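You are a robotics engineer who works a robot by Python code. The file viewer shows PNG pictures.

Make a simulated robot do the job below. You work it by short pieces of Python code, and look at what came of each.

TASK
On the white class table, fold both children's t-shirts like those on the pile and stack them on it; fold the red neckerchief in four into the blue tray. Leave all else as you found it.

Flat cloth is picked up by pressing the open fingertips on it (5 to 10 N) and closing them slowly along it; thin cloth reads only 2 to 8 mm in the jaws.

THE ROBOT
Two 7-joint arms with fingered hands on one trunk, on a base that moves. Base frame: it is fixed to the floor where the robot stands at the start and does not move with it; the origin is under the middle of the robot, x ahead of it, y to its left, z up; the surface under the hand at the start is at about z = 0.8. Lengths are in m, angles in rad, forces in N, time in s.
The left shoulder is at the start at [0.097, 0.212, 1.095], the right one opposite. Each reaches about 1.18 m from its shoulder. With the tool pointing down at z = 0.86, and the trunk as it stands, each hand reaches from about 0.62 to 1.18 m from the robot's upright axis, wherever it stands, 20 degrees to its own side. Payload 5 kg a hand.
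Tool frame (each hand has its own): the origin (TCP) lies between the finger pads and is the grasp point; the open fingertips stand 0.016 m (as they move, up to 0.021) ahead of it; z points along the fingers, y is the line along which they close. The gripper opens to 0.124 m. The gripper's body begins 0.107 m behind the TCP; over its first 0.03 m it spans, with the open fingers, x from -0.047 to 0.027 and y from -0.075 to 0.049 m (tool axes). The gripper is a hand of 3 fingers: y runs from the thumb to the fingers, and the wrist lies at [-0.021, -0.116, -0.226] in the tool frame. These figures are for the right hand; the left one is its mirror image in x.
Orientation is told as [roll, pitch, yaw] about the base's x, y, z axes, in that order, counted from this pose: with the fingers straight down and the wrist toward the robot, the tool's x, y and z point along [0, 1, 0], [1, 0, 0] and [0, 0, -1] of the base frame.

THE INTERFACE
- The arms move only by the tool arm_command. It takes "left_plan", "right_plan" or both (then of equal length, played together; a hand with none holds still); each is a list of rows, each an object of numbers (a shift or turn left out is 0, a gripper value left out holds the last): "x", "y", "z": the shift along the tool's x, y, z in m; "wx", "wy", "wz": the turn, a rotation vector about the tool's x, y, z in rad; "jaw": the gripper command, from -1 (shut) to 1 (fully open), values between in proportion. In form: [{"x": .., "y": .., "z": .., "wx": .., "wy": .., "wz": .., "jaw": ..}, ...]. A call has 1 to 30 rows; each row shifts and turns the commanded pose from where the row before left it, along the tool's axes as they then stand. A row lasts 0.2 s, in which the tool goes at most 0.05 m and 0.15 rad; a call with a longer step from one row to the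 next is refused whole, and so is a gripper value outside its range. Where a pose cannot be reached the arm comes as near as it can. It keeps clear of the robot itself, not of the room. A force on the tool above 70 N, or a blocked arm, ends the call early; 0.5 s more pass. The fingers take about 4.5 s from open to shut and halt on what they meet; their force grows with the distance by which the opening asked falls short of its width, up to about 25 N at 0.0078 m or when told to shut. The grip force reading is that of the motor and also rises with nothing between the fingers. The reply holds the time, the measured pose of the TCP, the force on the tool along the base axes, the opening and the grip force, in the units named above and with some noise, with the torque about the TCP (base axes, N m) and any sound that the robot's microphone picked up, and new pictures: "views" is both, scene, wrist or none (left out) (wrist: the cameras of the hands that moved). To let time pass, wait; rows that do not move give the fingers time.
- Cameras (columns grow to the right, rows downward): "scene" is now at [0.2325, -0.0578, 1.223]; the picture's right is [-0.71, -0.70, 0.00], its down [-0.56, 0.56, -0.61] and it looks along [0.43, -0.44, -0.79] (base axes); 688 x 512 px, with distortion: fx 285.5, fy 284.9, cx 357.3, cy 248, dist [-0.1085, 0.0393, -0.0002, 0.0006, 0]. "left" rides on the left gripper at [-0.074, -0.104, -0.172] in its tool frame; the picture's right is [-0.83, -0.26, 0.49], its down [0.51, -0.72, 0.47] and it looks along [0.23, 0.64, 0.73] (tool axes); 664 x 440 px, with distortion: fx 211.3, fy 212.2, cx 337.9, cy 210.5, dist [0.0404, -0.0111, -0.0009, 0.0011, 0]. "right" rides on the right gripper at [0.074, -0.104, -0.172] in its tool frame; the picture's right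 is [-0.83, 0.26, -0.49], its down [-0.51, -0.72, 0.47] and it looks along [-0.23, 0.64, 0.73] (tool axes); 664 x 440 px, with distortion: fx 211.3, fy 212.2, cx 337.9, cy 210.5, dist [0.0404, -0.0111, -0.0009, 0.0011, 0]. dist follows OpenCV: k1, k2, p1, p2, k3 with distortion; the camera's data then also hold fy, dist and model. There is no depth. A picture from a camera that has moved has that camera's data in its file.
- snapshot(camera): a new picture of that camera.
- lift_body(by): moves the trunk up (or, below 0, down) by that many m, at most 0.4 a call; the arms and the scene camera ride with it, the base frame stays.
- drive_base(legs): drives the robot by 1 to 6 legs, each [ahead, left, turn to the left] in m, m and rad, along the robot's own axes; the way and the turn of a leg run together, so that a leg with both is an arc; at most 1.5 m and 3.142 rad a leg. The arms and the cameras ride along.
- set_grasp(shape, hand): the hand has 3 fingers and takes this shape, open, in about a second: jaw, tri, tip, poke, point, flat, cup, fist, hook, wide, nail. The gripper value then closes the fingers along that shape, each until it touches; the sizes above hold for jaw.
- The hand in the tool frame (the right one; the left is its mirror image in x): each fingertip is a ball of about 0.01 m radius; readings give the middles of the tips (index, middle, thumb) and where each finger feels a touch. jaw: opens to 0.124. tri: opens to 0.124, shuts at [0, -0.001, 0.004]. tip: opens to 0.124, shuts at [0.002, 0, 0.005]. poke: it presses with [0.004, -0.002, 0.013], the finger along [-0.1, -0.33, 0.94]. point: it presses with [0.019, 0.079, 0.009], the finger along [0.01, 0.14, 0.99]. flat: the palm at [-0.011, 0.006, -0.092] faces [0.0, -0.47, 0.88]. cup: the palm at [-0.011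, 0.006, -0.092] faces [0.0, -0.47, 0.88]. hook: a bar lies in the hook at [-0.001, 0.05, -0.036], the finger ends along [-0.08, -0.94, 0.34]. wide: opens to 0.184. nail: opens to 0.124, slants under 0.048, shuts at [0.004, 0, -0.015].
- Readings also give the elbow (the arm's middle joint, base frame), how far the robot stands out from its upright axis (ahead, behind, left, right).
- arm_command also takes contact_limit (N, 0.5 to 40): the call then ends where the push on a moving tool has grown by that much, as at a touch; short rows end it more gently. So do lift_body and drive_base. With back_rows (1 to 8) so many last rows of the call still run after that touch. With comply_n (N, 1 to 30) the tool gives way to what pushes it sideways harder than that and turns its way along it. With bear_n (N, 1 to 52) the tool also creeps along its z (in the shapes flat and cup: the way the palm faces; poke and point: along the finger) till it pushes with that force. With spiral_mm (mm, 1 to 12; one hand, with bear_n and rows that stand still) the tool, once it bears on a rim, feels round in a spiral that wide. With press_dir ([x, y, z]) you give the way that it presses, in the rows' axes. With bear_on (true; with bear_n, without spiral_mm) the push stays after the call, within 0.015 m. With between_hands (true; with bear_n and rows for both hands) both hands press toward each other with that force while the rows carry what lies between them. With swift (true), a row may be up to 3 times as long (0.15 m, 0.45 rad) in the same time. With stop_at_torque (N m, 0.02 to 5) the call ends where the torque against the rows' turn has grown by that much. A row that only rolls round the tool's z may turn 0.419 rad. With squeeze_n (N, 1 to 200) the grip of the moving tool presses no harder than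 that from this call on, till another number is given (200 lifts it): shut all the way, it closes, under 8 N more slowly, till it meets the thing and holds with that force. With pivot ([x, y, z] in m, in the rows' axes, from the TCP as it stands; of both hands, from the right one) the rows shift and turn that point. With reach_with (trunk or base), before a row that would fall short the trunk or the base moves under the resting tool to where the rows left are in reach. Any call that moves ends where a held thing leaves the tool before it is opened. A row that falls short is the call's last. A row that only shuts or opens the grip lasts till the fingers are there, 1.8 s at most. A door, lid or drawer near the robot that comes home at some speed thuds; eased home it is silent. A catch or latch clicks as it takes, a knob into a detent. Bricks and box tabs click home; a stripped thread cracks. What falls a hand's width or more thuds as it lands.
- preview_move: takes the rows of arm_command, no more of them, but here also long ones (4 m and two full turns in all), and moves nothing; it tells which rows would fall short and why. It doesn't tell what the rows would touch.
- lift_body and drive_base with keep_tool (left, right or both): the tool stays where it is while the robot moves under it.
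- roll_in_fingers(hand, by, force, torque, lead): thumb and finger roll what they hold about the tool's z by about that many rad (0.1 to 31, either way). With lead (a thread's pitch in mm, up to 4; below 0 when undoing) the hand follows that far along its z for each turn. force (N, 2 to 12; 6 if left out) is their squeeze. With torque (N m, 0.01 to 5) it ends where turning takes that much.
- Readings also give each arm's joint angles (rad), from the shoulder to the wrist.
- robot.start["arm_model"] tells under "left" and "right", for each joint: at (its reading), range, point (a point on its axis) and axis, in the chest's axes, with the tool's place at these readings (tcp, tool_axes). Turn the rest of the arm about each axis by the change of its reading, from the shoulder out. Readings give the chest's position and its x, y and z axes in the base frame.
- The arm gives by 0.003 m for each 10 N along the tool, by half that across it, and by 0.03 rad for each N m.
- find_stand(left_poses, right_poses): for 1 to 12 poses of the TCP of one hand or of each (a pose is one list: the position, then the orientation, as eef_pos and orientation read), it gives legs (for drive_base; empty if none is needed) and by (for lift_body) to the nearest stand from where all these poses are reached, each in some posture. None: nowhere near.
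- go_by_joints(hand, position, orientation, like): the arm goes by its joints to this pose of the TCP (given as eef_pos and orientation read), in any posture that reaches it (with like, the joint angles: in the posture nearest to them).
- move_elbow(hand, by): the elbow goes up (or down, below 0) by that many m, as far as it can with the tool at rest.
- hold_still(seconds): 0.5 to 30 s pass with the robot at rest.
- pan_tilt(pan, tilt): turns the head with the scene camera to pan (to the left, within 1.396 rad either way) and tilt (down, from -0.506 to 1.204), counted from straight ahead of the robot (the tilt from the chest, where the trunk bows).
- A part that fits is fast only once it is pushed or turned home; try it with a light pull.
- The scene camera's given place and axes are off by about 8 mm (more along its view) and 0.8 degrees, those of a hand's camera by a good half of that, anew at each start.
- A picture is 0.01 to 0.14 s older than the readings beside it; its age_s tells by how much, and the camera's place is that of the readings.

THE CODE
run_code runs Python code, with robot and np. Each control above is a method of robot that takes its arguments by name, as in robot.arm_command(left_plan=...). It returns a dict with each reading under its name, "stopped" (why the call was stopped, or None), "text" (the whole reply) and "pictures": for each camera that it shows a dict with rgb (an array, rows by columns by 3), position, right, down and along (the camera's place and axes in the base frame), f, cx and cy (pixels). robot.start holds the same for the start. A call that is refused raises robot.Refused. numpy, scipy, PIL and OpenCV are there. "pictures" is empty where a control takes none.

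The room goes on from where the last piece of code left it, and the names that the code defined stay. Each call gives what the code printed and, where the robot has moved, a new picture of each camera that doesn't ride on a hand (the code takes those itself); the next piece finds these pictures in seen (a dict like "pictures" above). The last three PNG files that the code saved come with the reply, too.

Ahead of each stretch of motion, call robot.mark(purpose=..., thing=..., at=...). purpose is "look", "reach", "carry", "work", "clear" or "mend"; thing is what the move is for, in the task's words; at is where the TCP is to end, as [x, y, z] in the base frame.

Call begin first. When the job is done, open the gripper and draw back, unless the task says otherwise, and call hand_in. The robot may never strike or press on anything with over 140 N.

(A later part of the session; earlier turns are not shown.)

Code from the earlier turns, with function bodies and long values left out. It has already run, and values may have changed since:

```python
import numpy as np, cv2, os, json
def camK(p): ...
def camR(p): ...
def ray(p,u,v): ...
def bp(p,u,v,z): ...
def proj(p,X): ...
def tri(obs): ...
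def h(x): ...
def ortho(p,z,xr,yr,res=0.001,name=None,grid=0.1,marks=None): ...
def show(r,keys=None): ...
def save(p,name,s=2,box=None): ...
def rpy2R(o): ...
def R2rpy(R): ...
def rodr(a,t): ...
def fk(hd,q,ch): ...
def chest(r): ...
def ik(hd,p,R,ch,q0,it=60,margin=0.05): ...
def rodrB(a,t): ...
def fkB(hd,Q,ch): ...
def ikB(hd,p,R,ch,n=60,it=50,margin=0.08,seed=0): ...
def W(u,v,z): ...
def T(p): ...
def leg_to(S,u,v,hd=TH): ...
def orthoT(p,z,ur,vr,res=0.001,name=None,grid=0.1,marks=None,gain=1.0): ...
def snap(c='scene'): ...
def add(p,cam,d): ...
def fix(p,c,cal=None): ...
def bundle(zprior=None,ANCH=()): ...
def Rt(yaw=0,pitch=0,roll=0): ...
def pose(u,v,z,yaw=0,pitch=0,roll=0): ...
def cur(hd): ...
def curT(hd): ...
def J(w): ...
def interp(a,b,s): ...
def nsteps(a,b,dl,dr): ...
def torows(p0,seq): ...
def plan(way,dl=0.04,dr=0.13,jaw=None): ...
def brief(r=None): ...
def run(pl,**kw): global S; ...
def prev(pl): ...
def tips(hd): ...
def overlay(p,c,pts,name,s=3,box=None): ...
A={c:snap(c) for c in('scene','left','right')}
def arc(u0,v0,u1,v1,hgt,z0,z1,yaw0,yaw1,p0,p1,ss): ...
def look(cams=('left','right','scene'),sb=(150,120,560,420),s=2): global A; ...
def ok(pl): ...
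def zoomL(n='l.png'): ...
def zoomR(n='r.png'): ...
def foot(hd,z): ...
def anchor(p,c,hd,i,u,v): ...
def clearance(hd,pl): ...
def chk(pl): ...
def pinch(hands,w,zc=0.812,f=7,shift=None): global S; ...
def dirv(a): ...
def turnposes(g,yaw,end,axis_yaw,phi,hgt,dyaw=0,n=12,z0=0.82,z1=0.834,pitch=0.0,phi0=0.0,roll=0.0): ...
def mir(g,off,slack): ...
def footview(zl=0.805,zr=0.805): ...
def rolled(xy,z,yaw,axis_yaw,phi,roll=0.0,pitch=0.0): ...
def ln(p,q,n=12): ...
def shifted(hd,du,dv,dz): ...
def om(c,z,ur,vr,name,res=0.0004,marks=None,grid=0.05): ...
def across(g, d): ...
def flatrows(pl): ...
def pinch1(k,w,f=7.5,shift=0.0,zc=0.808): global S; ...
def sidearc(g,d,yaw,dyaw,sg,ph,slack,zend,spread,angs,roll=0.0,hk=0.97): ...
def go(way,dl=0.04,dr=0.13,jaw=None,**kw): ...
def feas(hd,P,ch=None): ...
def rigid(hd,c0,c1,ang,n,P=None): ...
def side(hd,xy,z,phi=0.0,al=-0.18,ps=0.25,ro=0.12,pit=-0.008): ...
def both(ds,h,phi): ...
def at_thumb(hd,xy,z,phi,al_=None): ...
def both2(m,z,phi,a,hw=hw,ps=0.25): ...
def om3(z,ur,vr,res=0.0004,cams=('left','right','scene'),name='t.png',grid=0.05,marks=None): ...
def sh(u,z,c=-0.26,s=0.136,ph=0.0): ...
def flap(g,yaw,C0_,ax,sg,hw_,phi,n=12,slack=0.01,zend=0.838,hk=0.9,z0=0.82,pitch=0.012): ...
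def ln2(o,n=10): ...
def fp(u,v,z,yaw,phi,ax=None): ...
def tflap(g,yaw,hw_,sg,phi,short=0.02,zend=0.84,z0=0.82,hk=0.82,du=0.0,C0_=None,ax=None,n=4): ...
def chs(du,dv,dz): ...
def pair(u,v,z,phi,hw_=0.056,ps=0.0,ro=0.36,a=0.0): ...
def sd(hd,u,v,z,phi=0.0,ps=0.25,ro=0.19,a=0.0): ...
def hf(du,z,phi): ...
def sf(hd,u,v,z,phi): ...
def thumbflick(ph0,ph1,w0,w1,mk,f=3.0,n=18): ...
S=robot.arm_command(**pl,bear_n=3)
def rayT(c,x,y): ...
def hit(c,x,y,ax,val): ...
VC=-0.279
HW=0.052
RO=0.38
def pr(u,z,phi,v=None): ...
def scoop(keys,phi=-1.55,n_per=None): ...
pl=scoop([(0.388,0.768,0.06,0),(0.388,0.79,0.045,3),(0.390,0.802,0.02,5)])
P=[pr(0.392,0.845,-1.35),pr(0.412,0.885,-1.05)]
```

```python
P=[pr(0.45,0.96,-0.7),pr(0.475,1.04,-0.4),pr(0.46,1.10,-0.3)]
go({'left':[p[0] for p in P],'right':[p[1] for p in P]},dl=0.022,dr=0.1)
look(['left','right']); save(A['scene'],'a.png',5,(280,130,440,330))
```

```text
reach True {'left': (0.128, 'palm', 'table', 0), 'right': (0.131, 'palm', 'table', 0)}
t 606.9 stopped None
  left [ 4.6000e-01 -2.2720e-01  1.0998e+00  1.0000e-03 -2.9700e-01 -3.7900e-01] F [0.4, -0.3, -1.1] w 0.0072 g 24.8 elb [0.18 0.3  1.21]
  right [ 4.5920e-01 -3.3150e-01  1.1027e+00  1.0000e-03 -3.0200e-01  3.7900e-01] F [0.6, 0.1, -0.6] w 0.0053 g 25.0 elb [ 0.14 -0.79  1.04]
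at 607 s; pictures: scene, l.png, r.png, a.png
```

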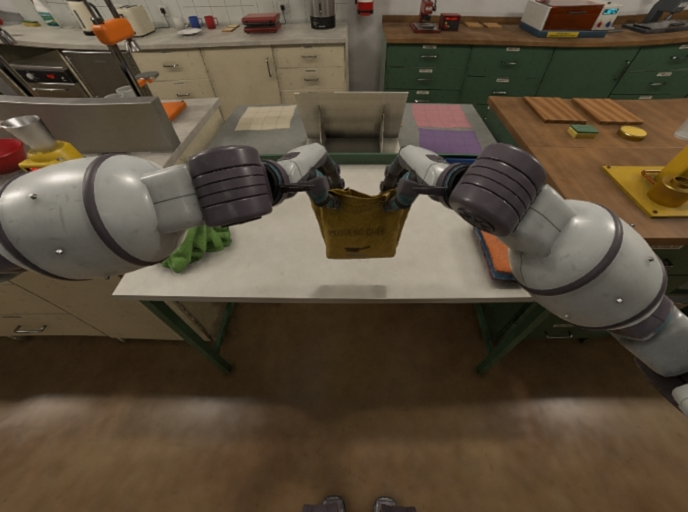

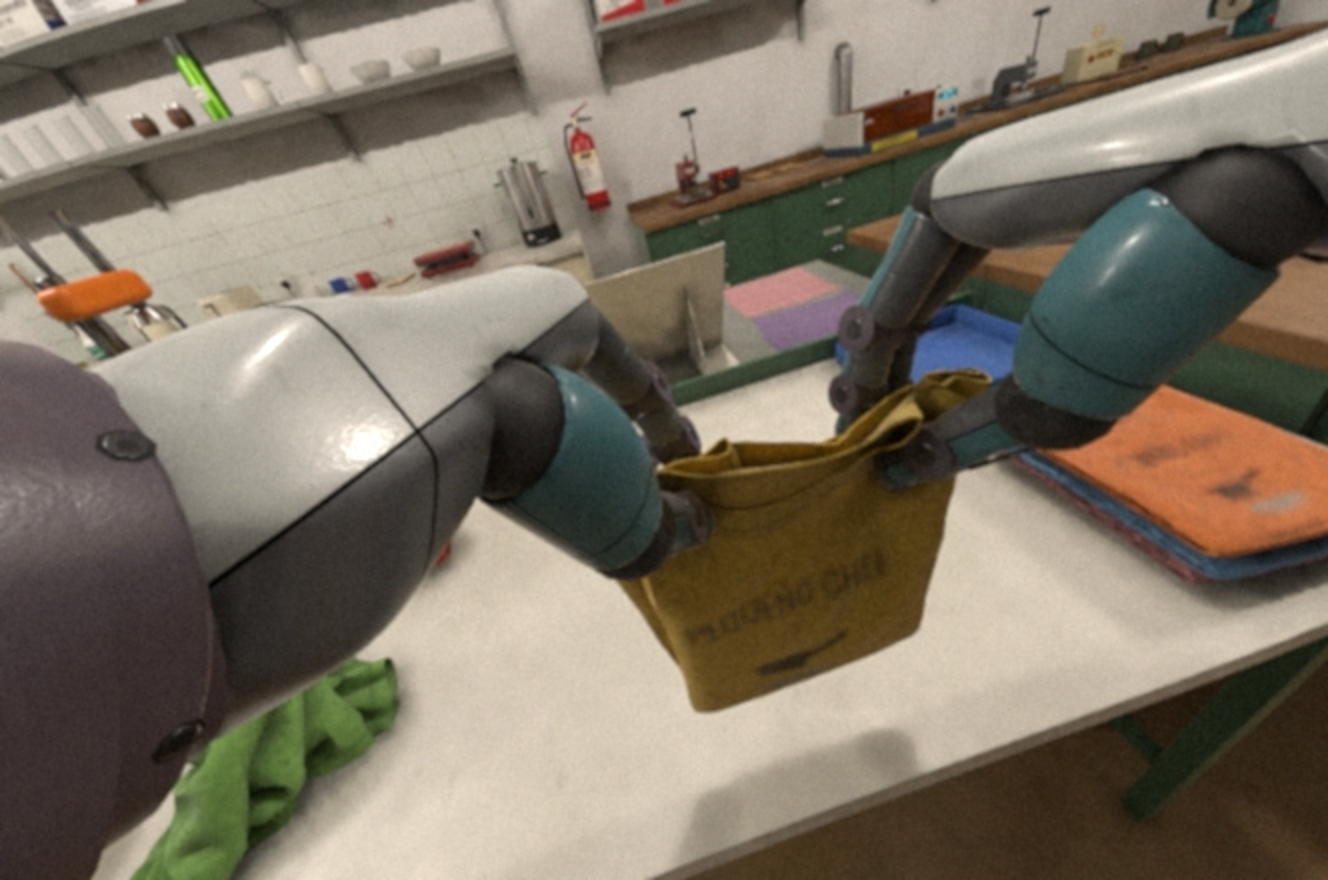

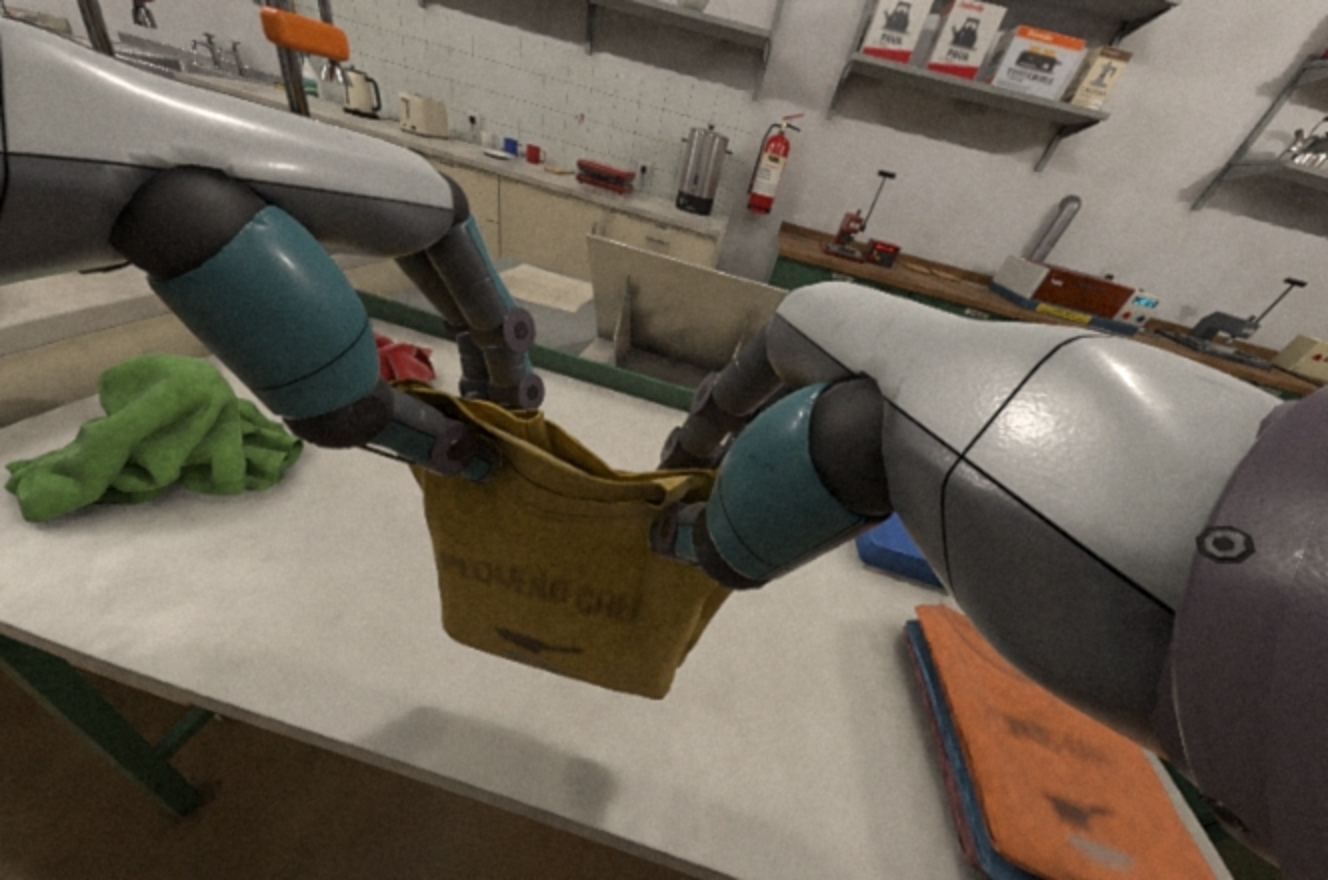

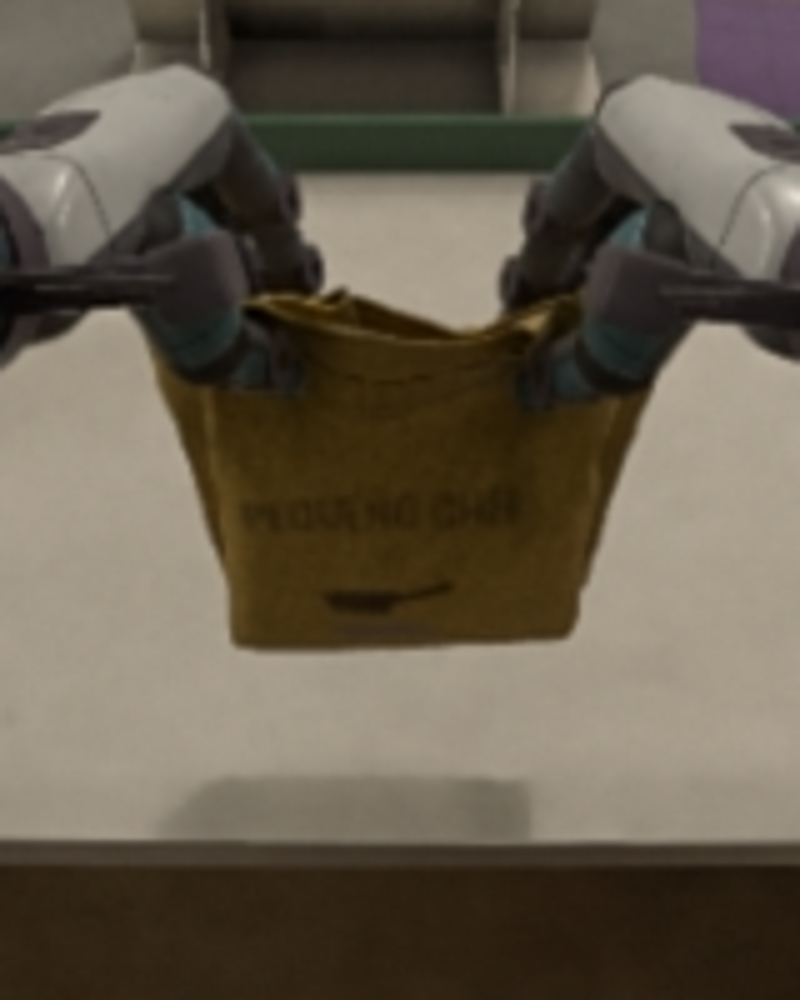

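```python
Lc,Rc,Sc=[fix(A[c],c) for c in ('left','right','scene')]
for nm,o in (('foldL',[(Lc,349,355),(Rc,223,318),(Sc,280+235/5,130+645/5)]),('foldR',[(Lc,459,316),(Rc,332,349),(Sc,280+572/5,130+635/5)])):
    X,e=tri(o); print(nm,T(X).round(3),e)
lg=leg_to(S,-0.135,-0.73); print(lg)
S=robot.drive_base(legs=[lg]); brief(); print(S['robot x, y, heading'],T(S['chest position']))
look(['left','right']); save(A['scene'],'a.png',5,(280,130,440,330))
```

```text
foldL [ 0.456 -0.194  0.911] [0.0012, 0.001, 0.0012]
foldR [ 0.457 -0.358  0.92 ] [0.0039, 0.0029, 0.0013]
[0.015634945281951893, -0.4506701352101499, -0.0030000000000000027]
t 612.9 stopped None
  left [ 0.4759 -0.6877  1.0997 -0.002  -0.297  -0.377 ] F [-0.2, -0.5, -0.8] w 0.0072 g 24.7 elb [ 0.19 -0.16  1.21]
  right [ 0.4753 -0.7919  1.1028  0.     -0.302   0.379 ] F [0.3, 0.3, -0.5] w 0.0053 g 25.0 elb [ 0.16 -1.25  1.04]
[-0.4345, -0.6111, -0.428] [-0.11024121 -0.73792531  1.3271    ]
at 613 s; pictures: scene, l.png, r.png, a.png
```

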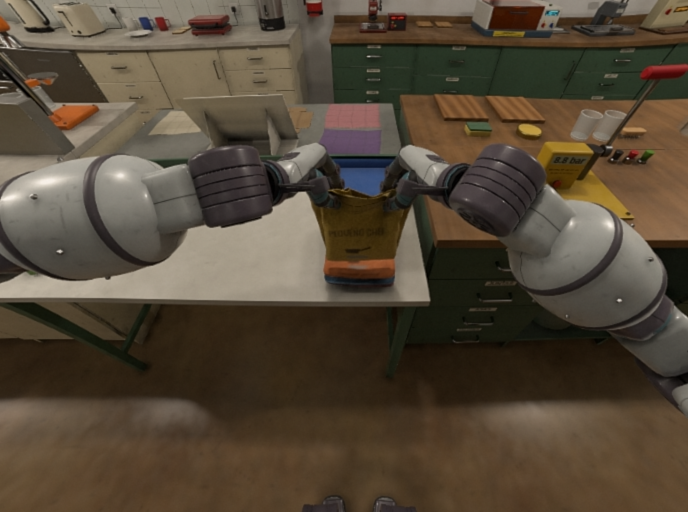

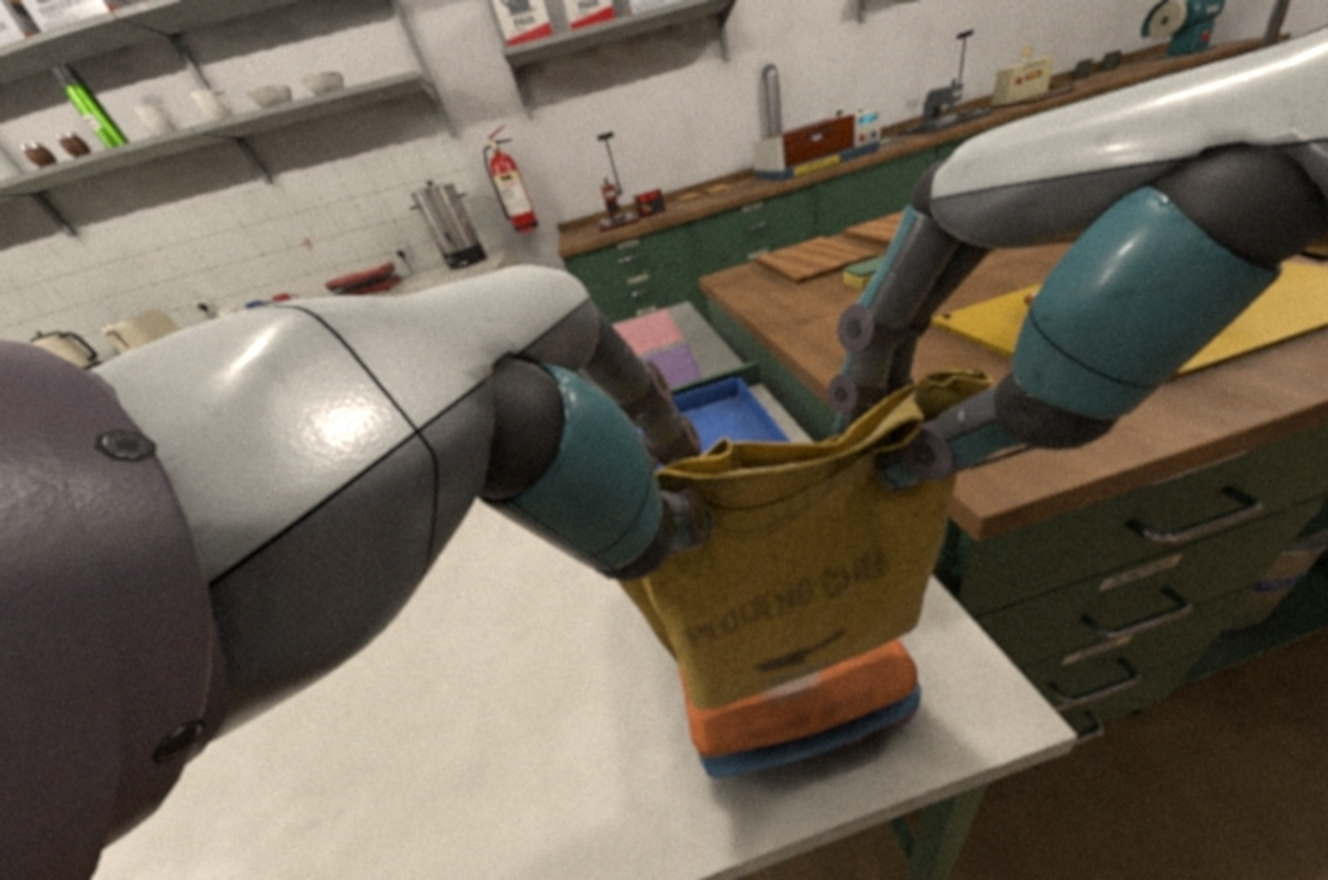

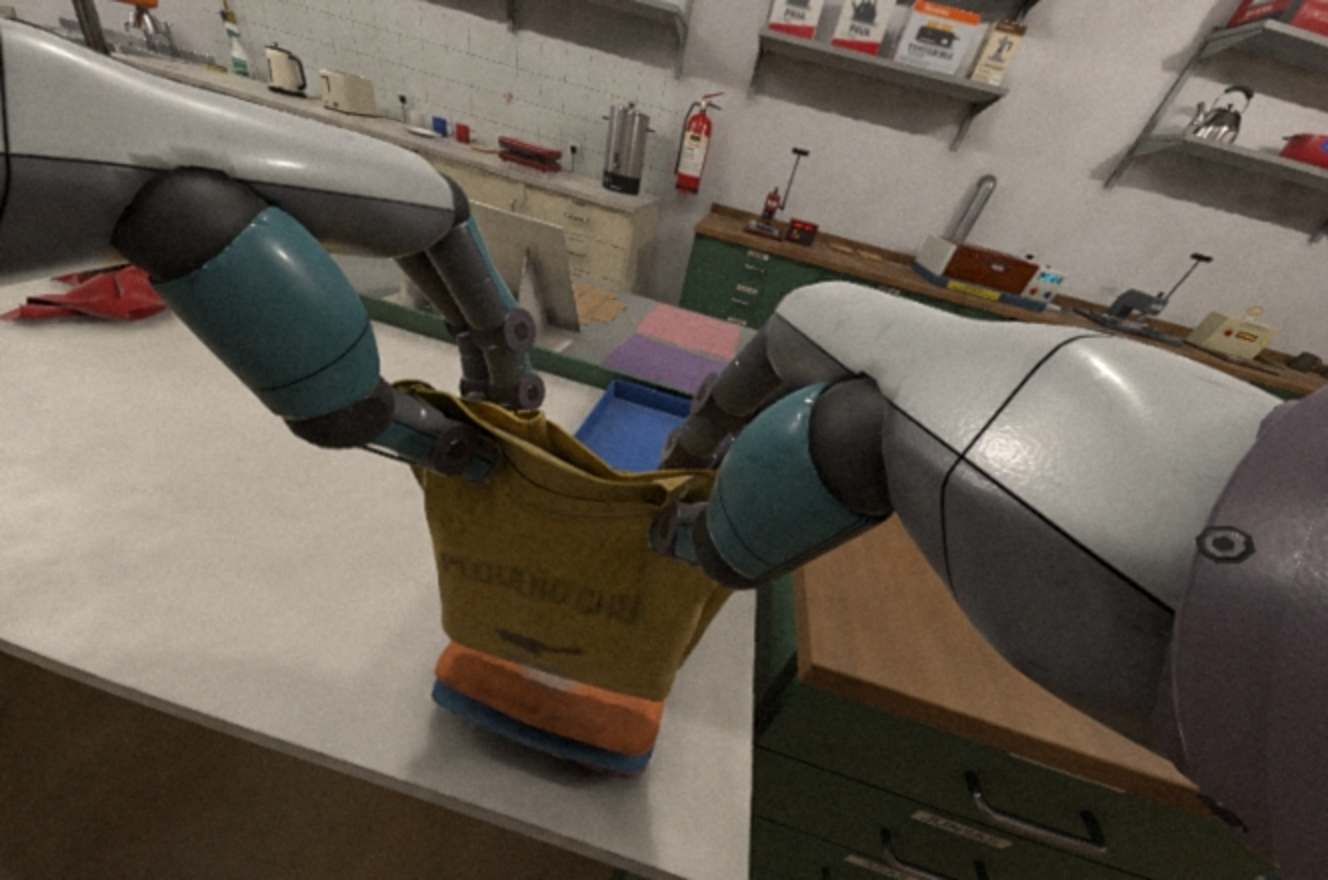

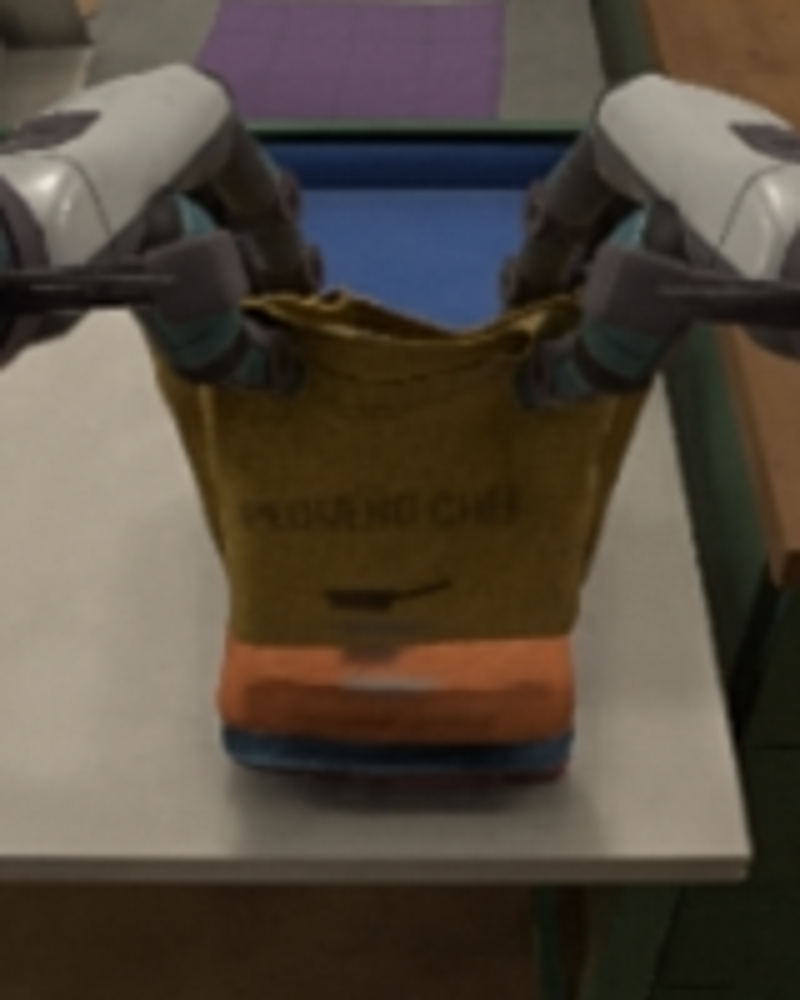

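```python
Lc,Rc,Sc=[fix(A[c],c) for c in ('left','right','scene')]
for nm,o in (('pileL',[(Lc,349,372),(Rc,218,336),(Sc,280+221/5,130+715/5)]),('pileR',[(Lc,458,337),(Rc,327,372),(Sc,280+573/5,130+720/5)]),('print',[(Lc,395,344),(Rc,275,340),(Sc,280+390/5,130+686/5)]),('foldL',[(Lc,349,355),(Rc,223,318),(Sc,280+235/5,130+645/5)]),('foldR',[(Lc,459,316),(Rc,332,349),(Sc,280+572/5,130+635/5)])):
    X,e=tri(o); print(nm,T(X).round(3),e)
VC=-0.731
path=[(0.462,1.062,-0.1),(0.485,1.04,0.1),(0.53,1.018,0.3),(0.575,0.988,0.5),(0.612,0.95,0.68),(0.638,0.915,0.8),(0.648,0.893,0.85)]
P=[pr(*p) for p in path]
pl=plan({'left':[p[0] for p in P],'right':[p[1] for p in P]},dl=0.018,dr=0.09); print(len(pl['left_plan']),chk(pl))
```

```text
pileL [ 0.474 -0.641  0.85 ] [0.0018, 0.0017, 0.0012]
pileR [ 0.476 -0.826  0.844] [0.0018, 0.0014, 0.0011]
print [ 0.494 -0.728  0.848] [0.0027, 0.0015, 0.0019]
foldL [ 0.472 -0.653  0.911] [0.0011, 0.0011, 0.0015]
foldR [ 0.473 -0.818  0.92 ] [0.0039, 0.003, 0.0014]
reach True {'left': (0.074, 'palm', 'pile', 20), 'right': (0.077, 'palm', 'pile', 20)}
21 True
at 613 s; pictures: scene
```

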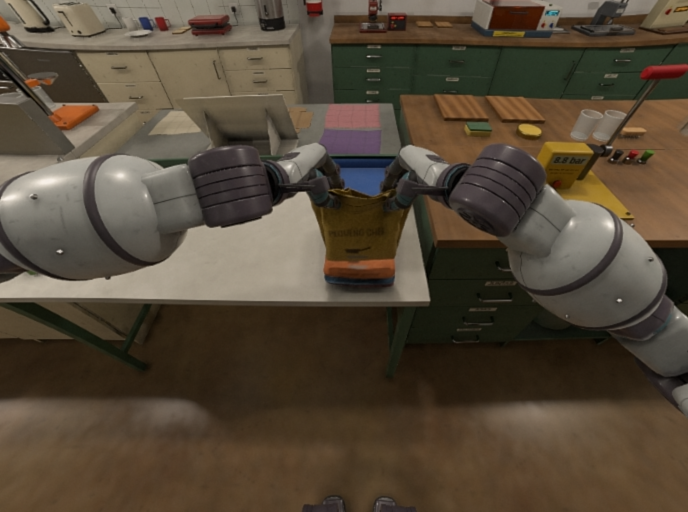

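```python
VC=-0.738
path=[(0.474,1.062,-0.15),(0.49,1.04,0.1),(0.54,1.02,0.32),(0.585,0.99,0.52),(0.622,0.95,0.7),(0.646,0.912,0.82)]
P=[pr(*p) for p in path]
go({'left':[p[0] for p in P],'right':[p[1] for p in P]},dl=0.016,dr=0.08)
look(['left','right']); om3(0.865,(0.40,0.78),(-0.88,-0.59),0.0005,cams=('scene',))
```

```text
reach True {'left': (0.094, 'palm', 'pile', 21), 'right': (0.097, 'palm', 'bench', 21)}
t 618.8 stopped None
  left [ 0.6463 -0.6856  0.9114  0.002   0.815  -0.375 ] F [0.1, -0.5, -0.4] w 0.0072 g 25.0 elb [ 0.33 -0.36  1.17]
  right [ 0.646  -0.7896  0.9148 -0.      0.82    0.377 ] F [0.3, 0.5, 0.5] w 0.0049 g 25.0 elb [ 0.31 -1.07  1.09]
at 619 s; pictures: scene, l.png, r.png, t.png
```

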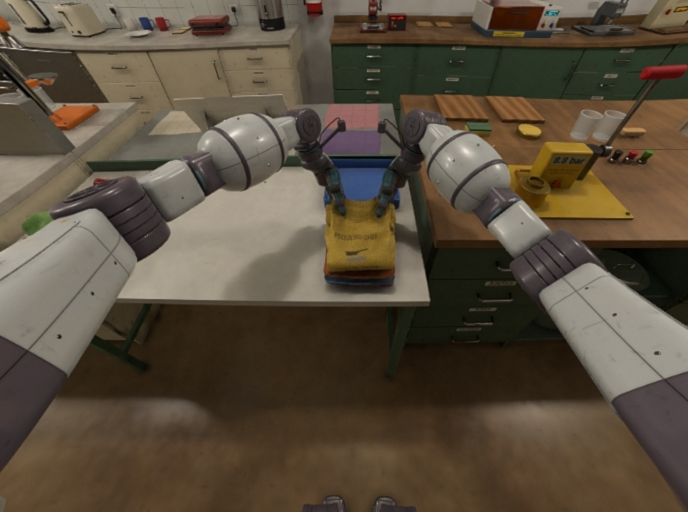

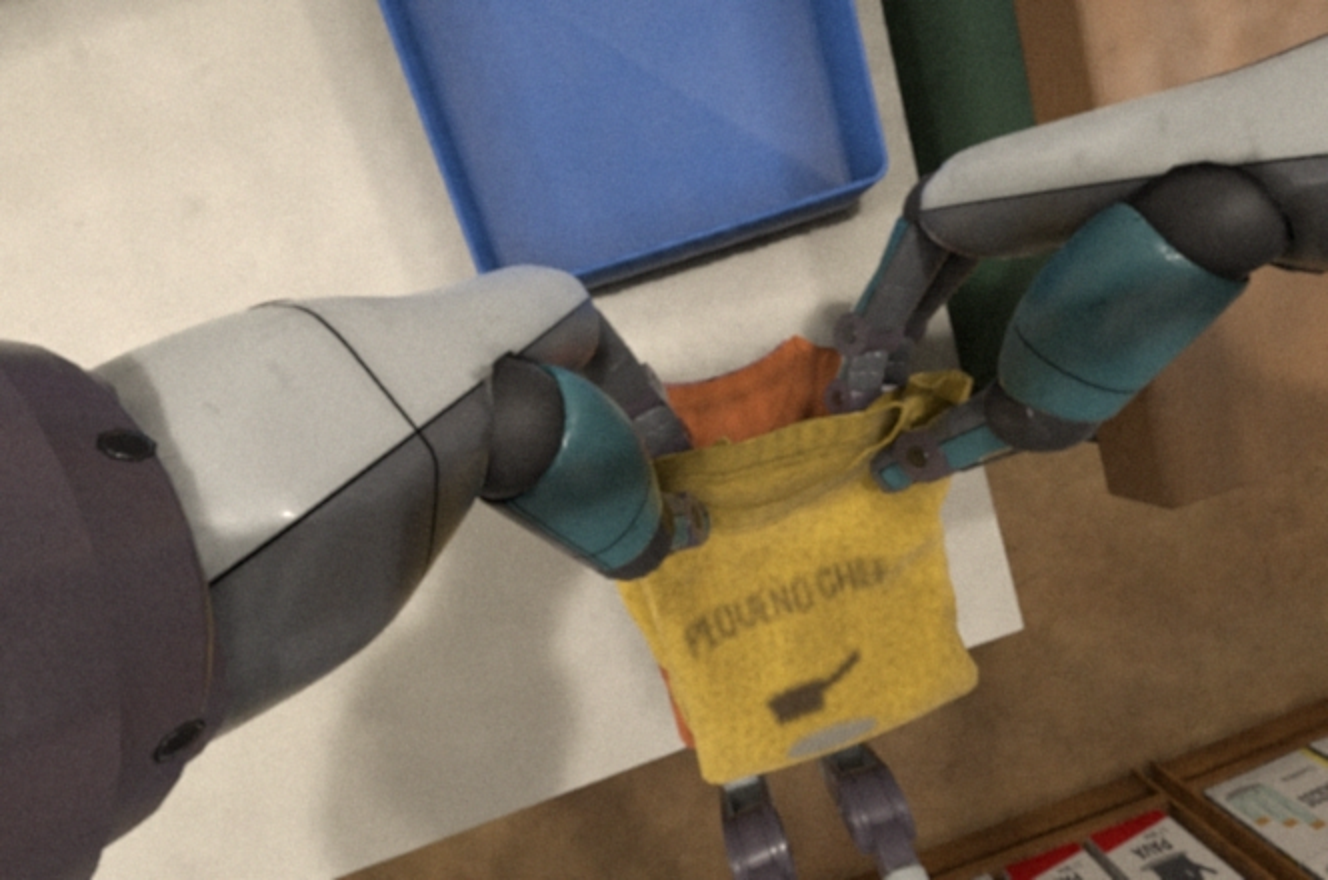

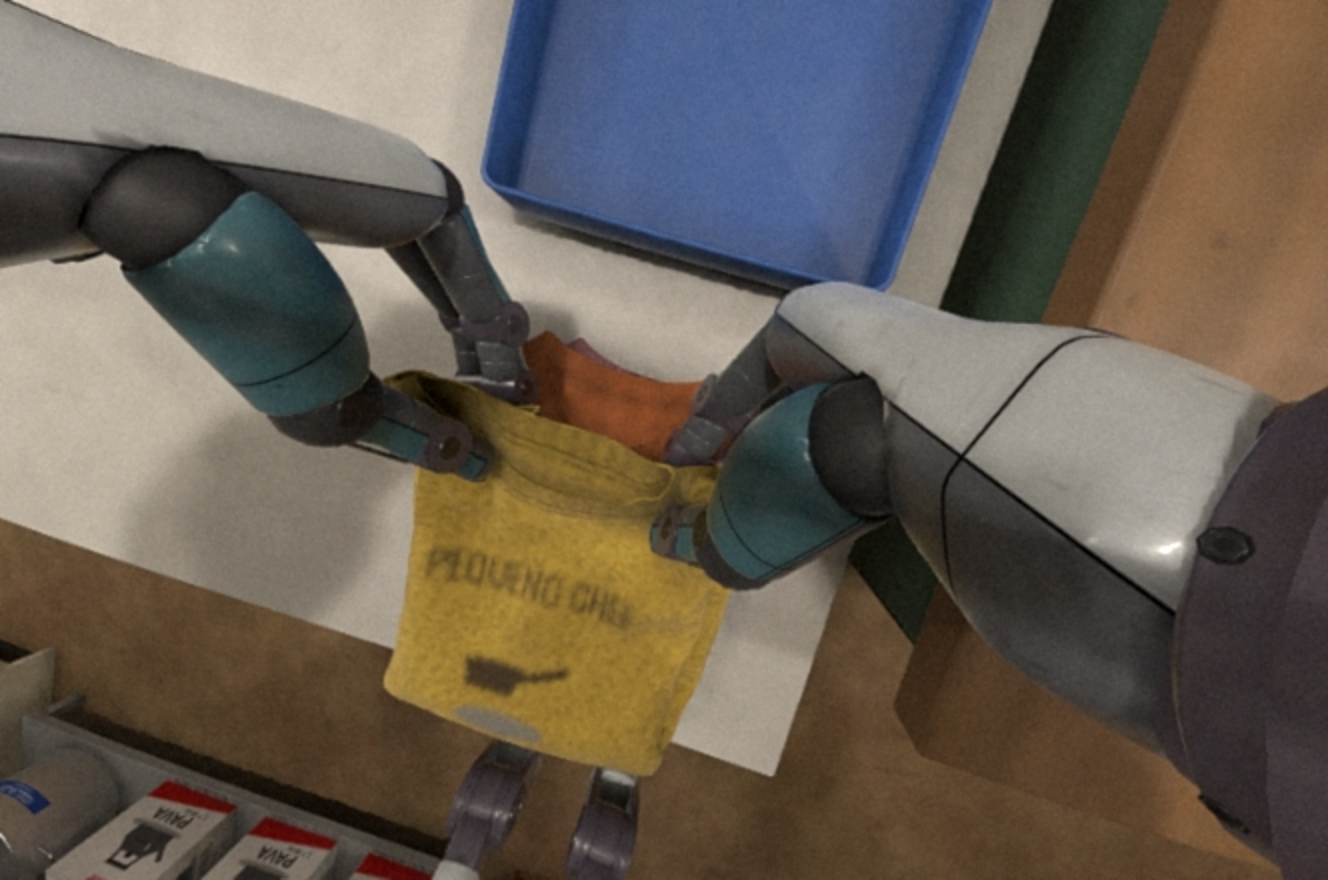

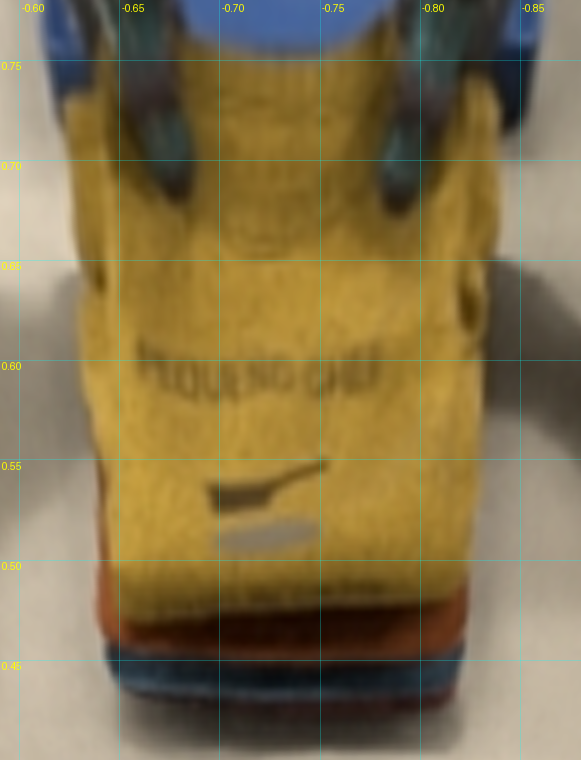

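```python
P=[pr(0.652,0.888,0.92)]
go({'left':[p[0] for p in P],'right':[p[1] for p in P]},dl=0.009,dr=0.06)
robot.mark(purpose='clear',thing='yellow t-shirt',at=[float(x) for x in W(0.70,-0.66,0.99)])
rows=[{'y':-0.0035,'jaw':J(0.012+0.007*(i+1))} for i in range(4)]+[{}]*2
S=robot.arm_command(left_plan=rows,right_plan=rows); brief()
assert min(S['left_gripper_width'],S['right_gripper_width'])>0.028
P=[pr(0.675,0.901,0.92),pr(0.715,0.908,0.9),pr(0.735,0.935,0.8),pair(0.72,VC,0.99,0.45,0.075,0.0,0.3)]
go({'left':[p[0] for p in P],'right':[p[1] for p in P]},dl=[0.009,0.012,0.018,0.025],dr=0.1)
look(['left','right']); om3(0.872,(0.40,0.78),(-0.88,-0.59),0.0005)
```

```text
reach True {'left': (0.065, 'palm', 'tray', 2), 'right': (0.068, 'palm', 'pile', 2)}
t 620.0 stopped None
  left [ 0.6517 -0.6858  0.8886 -0.007   0.923  -0.387 ] F [0.2, -0.4, 3.5] w 0.0072 g 25.5 elb [ 0.34 -0.4   1.17]
  right [ 0.6518 -0.7902  0.8923  0.005   0.917   0.384 ] F [0.5, 0.3, 5.1] w 0.003 g 24.7 elb [ 0.32 -1.04  1.1 ]
t 621.8 stopped None
  left [ 0.6424 -0.6858  0.9013 -0.004   0.922  -0.386 ] F [-0.5, 0.8, 4.4] w 0.0391 g 0.1 elb [ 0.34 -0.38  1.17]
  right [ 0.6426 -0.7898  0.905  -0.002   0.913   0.377 ] F [-2.4, 1.2, 8.5] w 0.0403 g 0.1 elb [ 0.32 -1.05  1.09]
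reach True {'left': (0.075, 'palm', 'tray', 2), 'right': (0.078, 'palm', 'tray', 3)}
t 625.9 stopped None
  left [ 0.7207 -0.662   0.9892  0.005   0.456  -0.302 ] F [0.8, 0.1, -0.1] w 0.0388 g 0.1 elb [ 0.34 -0.33  1.23]
  right [ 0.7209 -0.814   0.9907 -0.004   0.461   0.3   ] F [-0.3, 0.1, 0.1] w 0.0403 g 0.1 elb [ 0.32 -1.1   1.13]
at 626 s; pictures: scene, l.png, r.png, t.png
```

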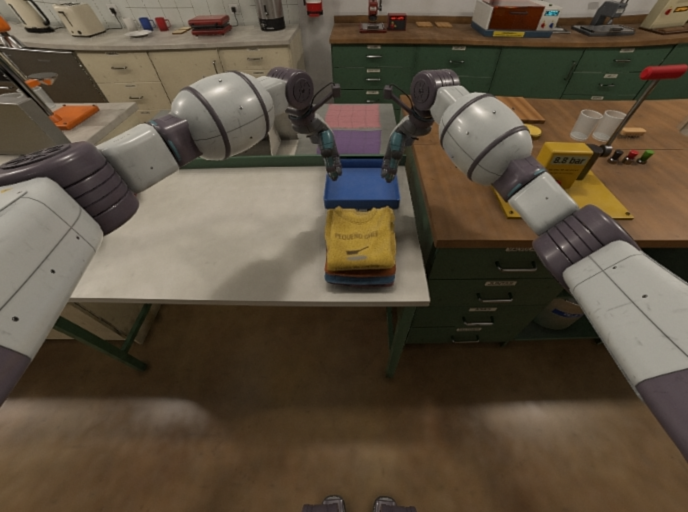

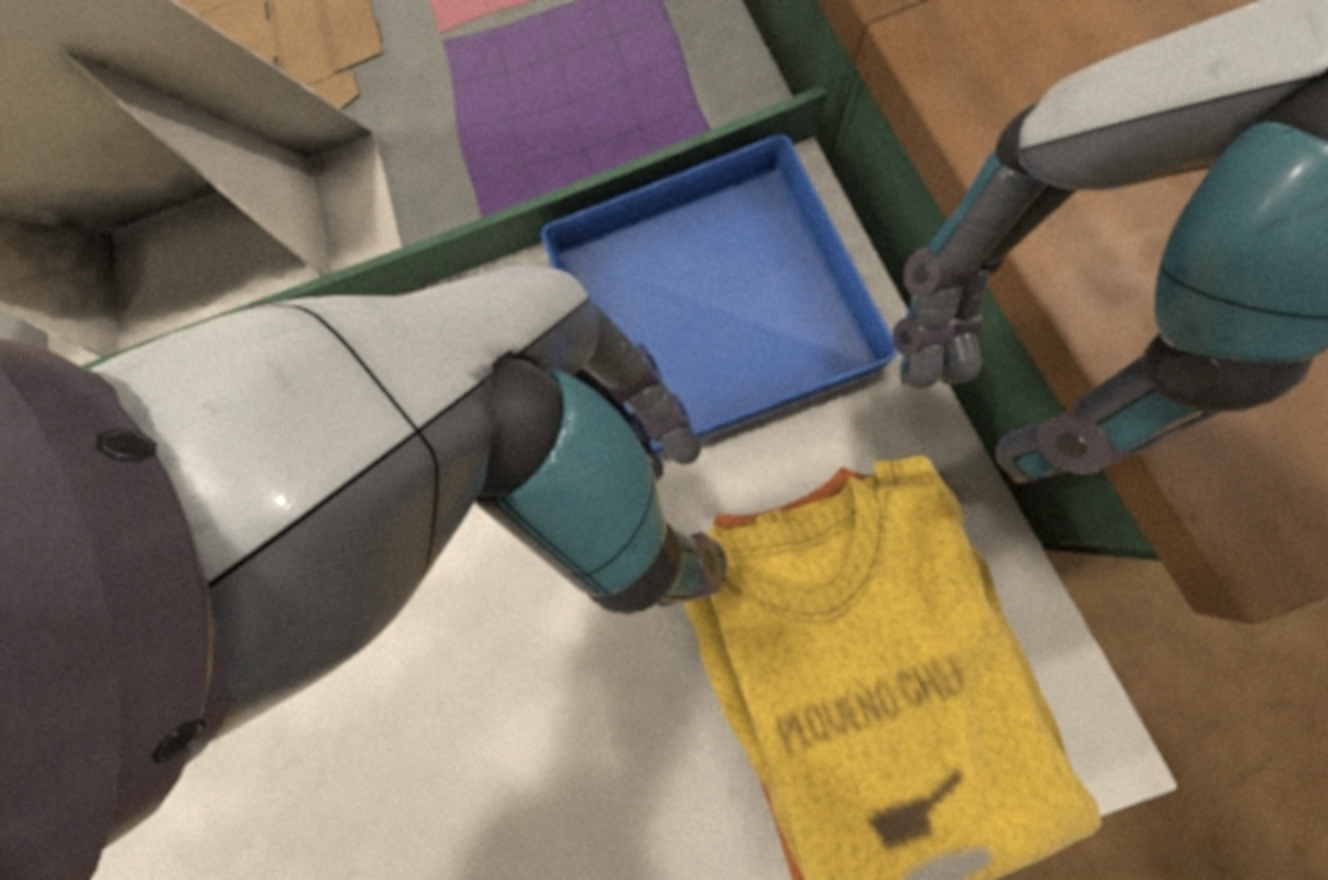

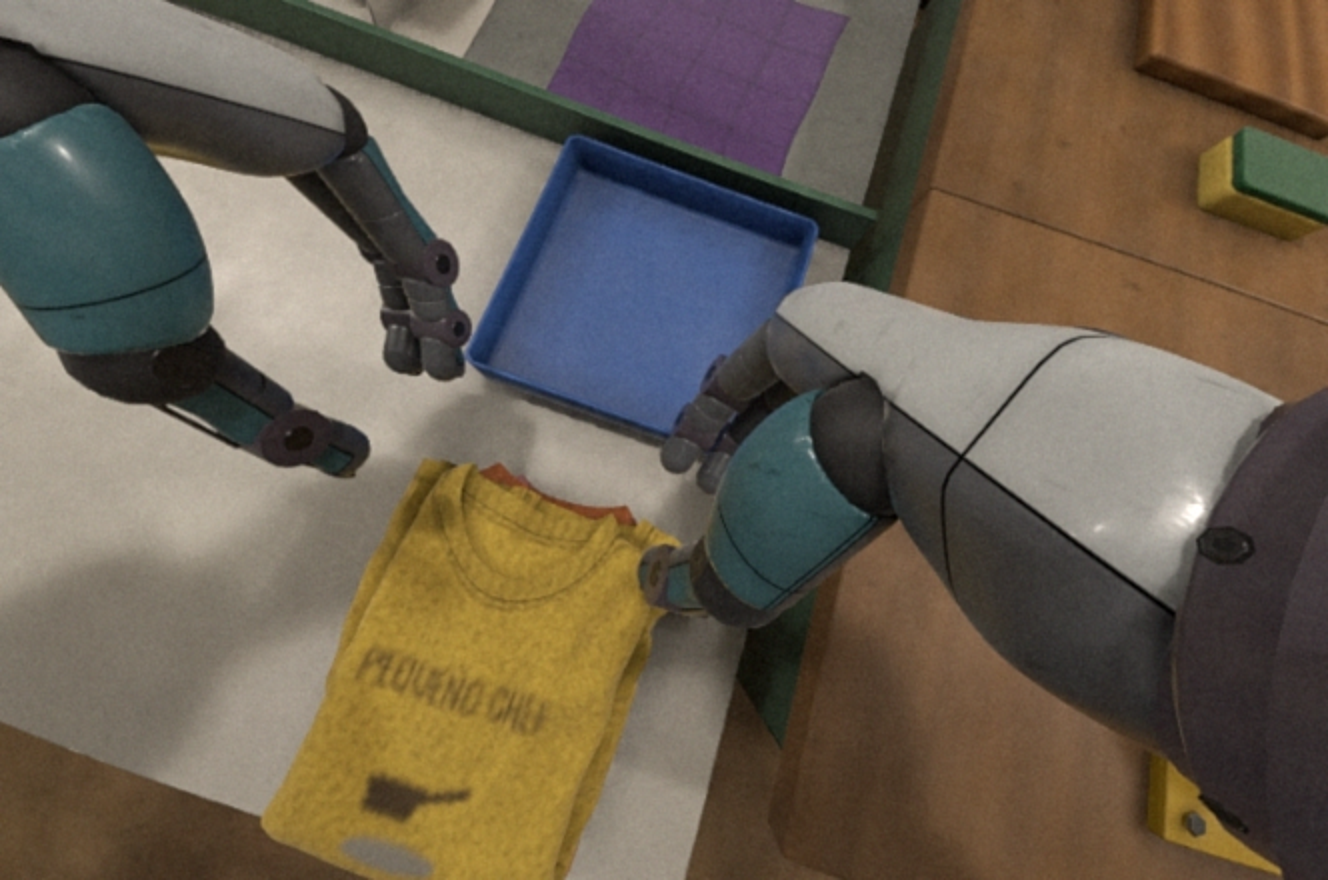

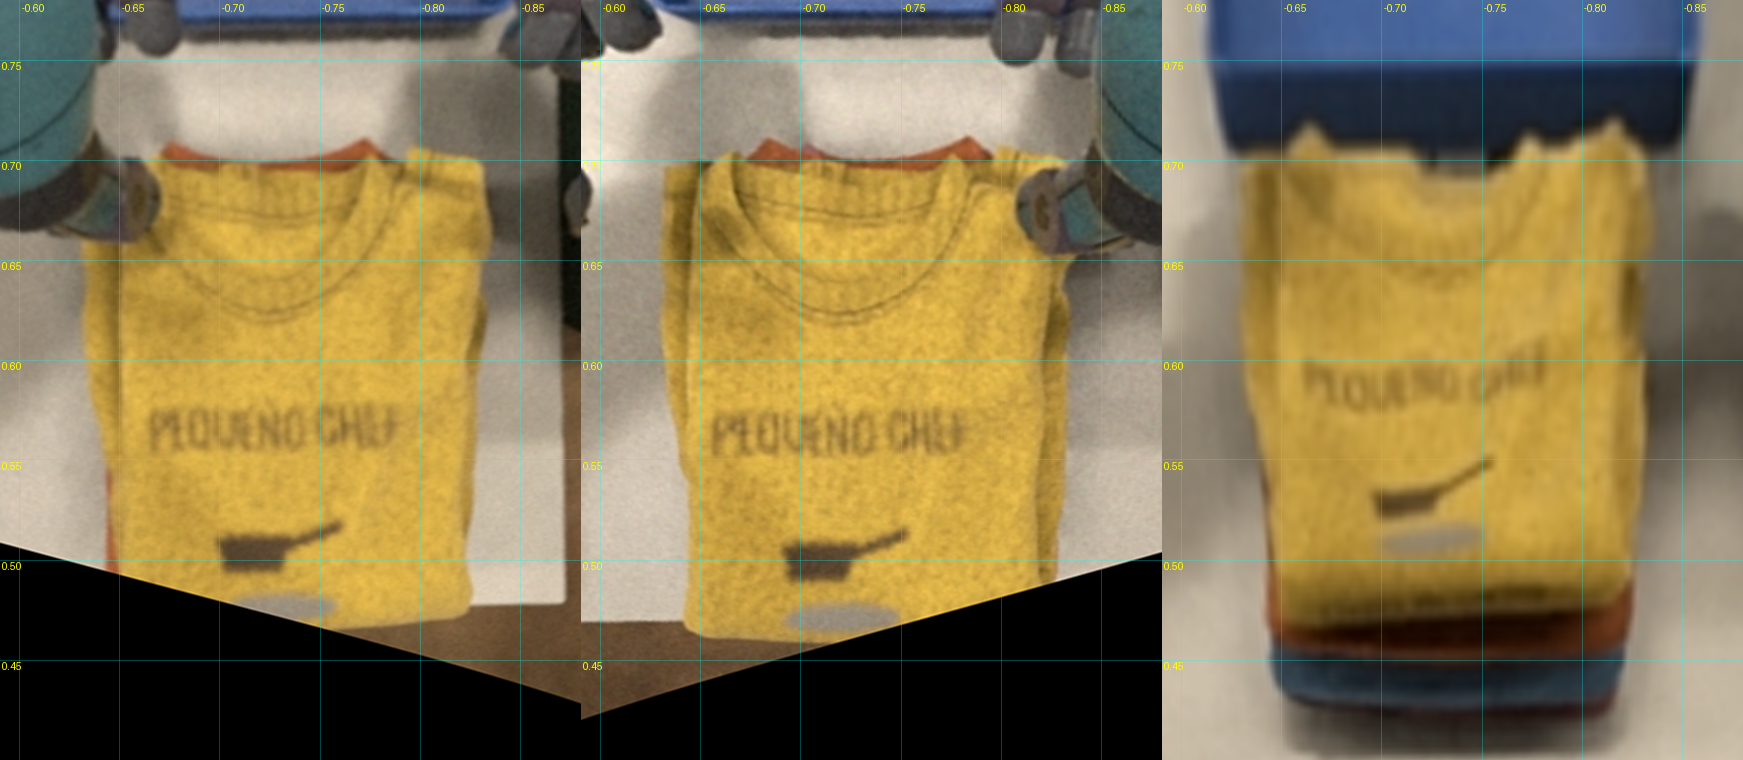

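```python
Lc,Rc,Sc=[fix(A[c],c) for c in ('left','right','scene')]
def ptS(u,v,z): return proj(Sc,W(u,v,z))[0]
for nm,o in (('pan',[(Lc,451,411),(Rc,194,398),(Sc,*ptS(0.529,-0.712,0.872))]),('collar',[(Lc,405,308),(Rc,260,304),(Sc,*ptS(0.648,-0.722,0.872))])):
    X,e=tri(o); print(nm,T(X).round(3),e)
robot.mark(purpose='reach',thing='green t-shirt',at=[float(x) for x in W(0.6,0.25,0.92)])
lg=leg_to(S,0.03,-0.14); print(lg)
S=robot.drive_base(legs=[lg]); brief(); print(S['robot x, y, heading'],T(S['chest position']))
look(['left','right']); save(A['scene'],'a.png',7,(130,170,290,340))
```

```text
pan [ 0.514 -0.713  0.891] [0.0023, 0.0019, 0.0006]
collar [ 0.628 -0.724  0.884] [0.0144, 0.0167, 0.0053]
[0.17123061512203772, 0.5963732532297847, -0.0010000000000000009]
t 631.8 stopped None
  left [ 0.8898 -0.0638  0.9891  0.001   0.456  -0.302 ] F [0.9, 0.3, -0.4] w 0.0388 g 0.0 elb [0.51 0.27 1.23]
  right [ 0.8892 -0.2153  0.9905 -0.007   0.461   0.3   ] F [0.2, 0.3, 0.2] w 0.0403 g 0.0 elb [ 0.49 -0.5   1.13]
[-0.0316, -0.133, -0.434] [ 0.05818986 -0.13635109  1.3275    ]
at 632 s; pictures: scene, l.png, r.png, a.png
```

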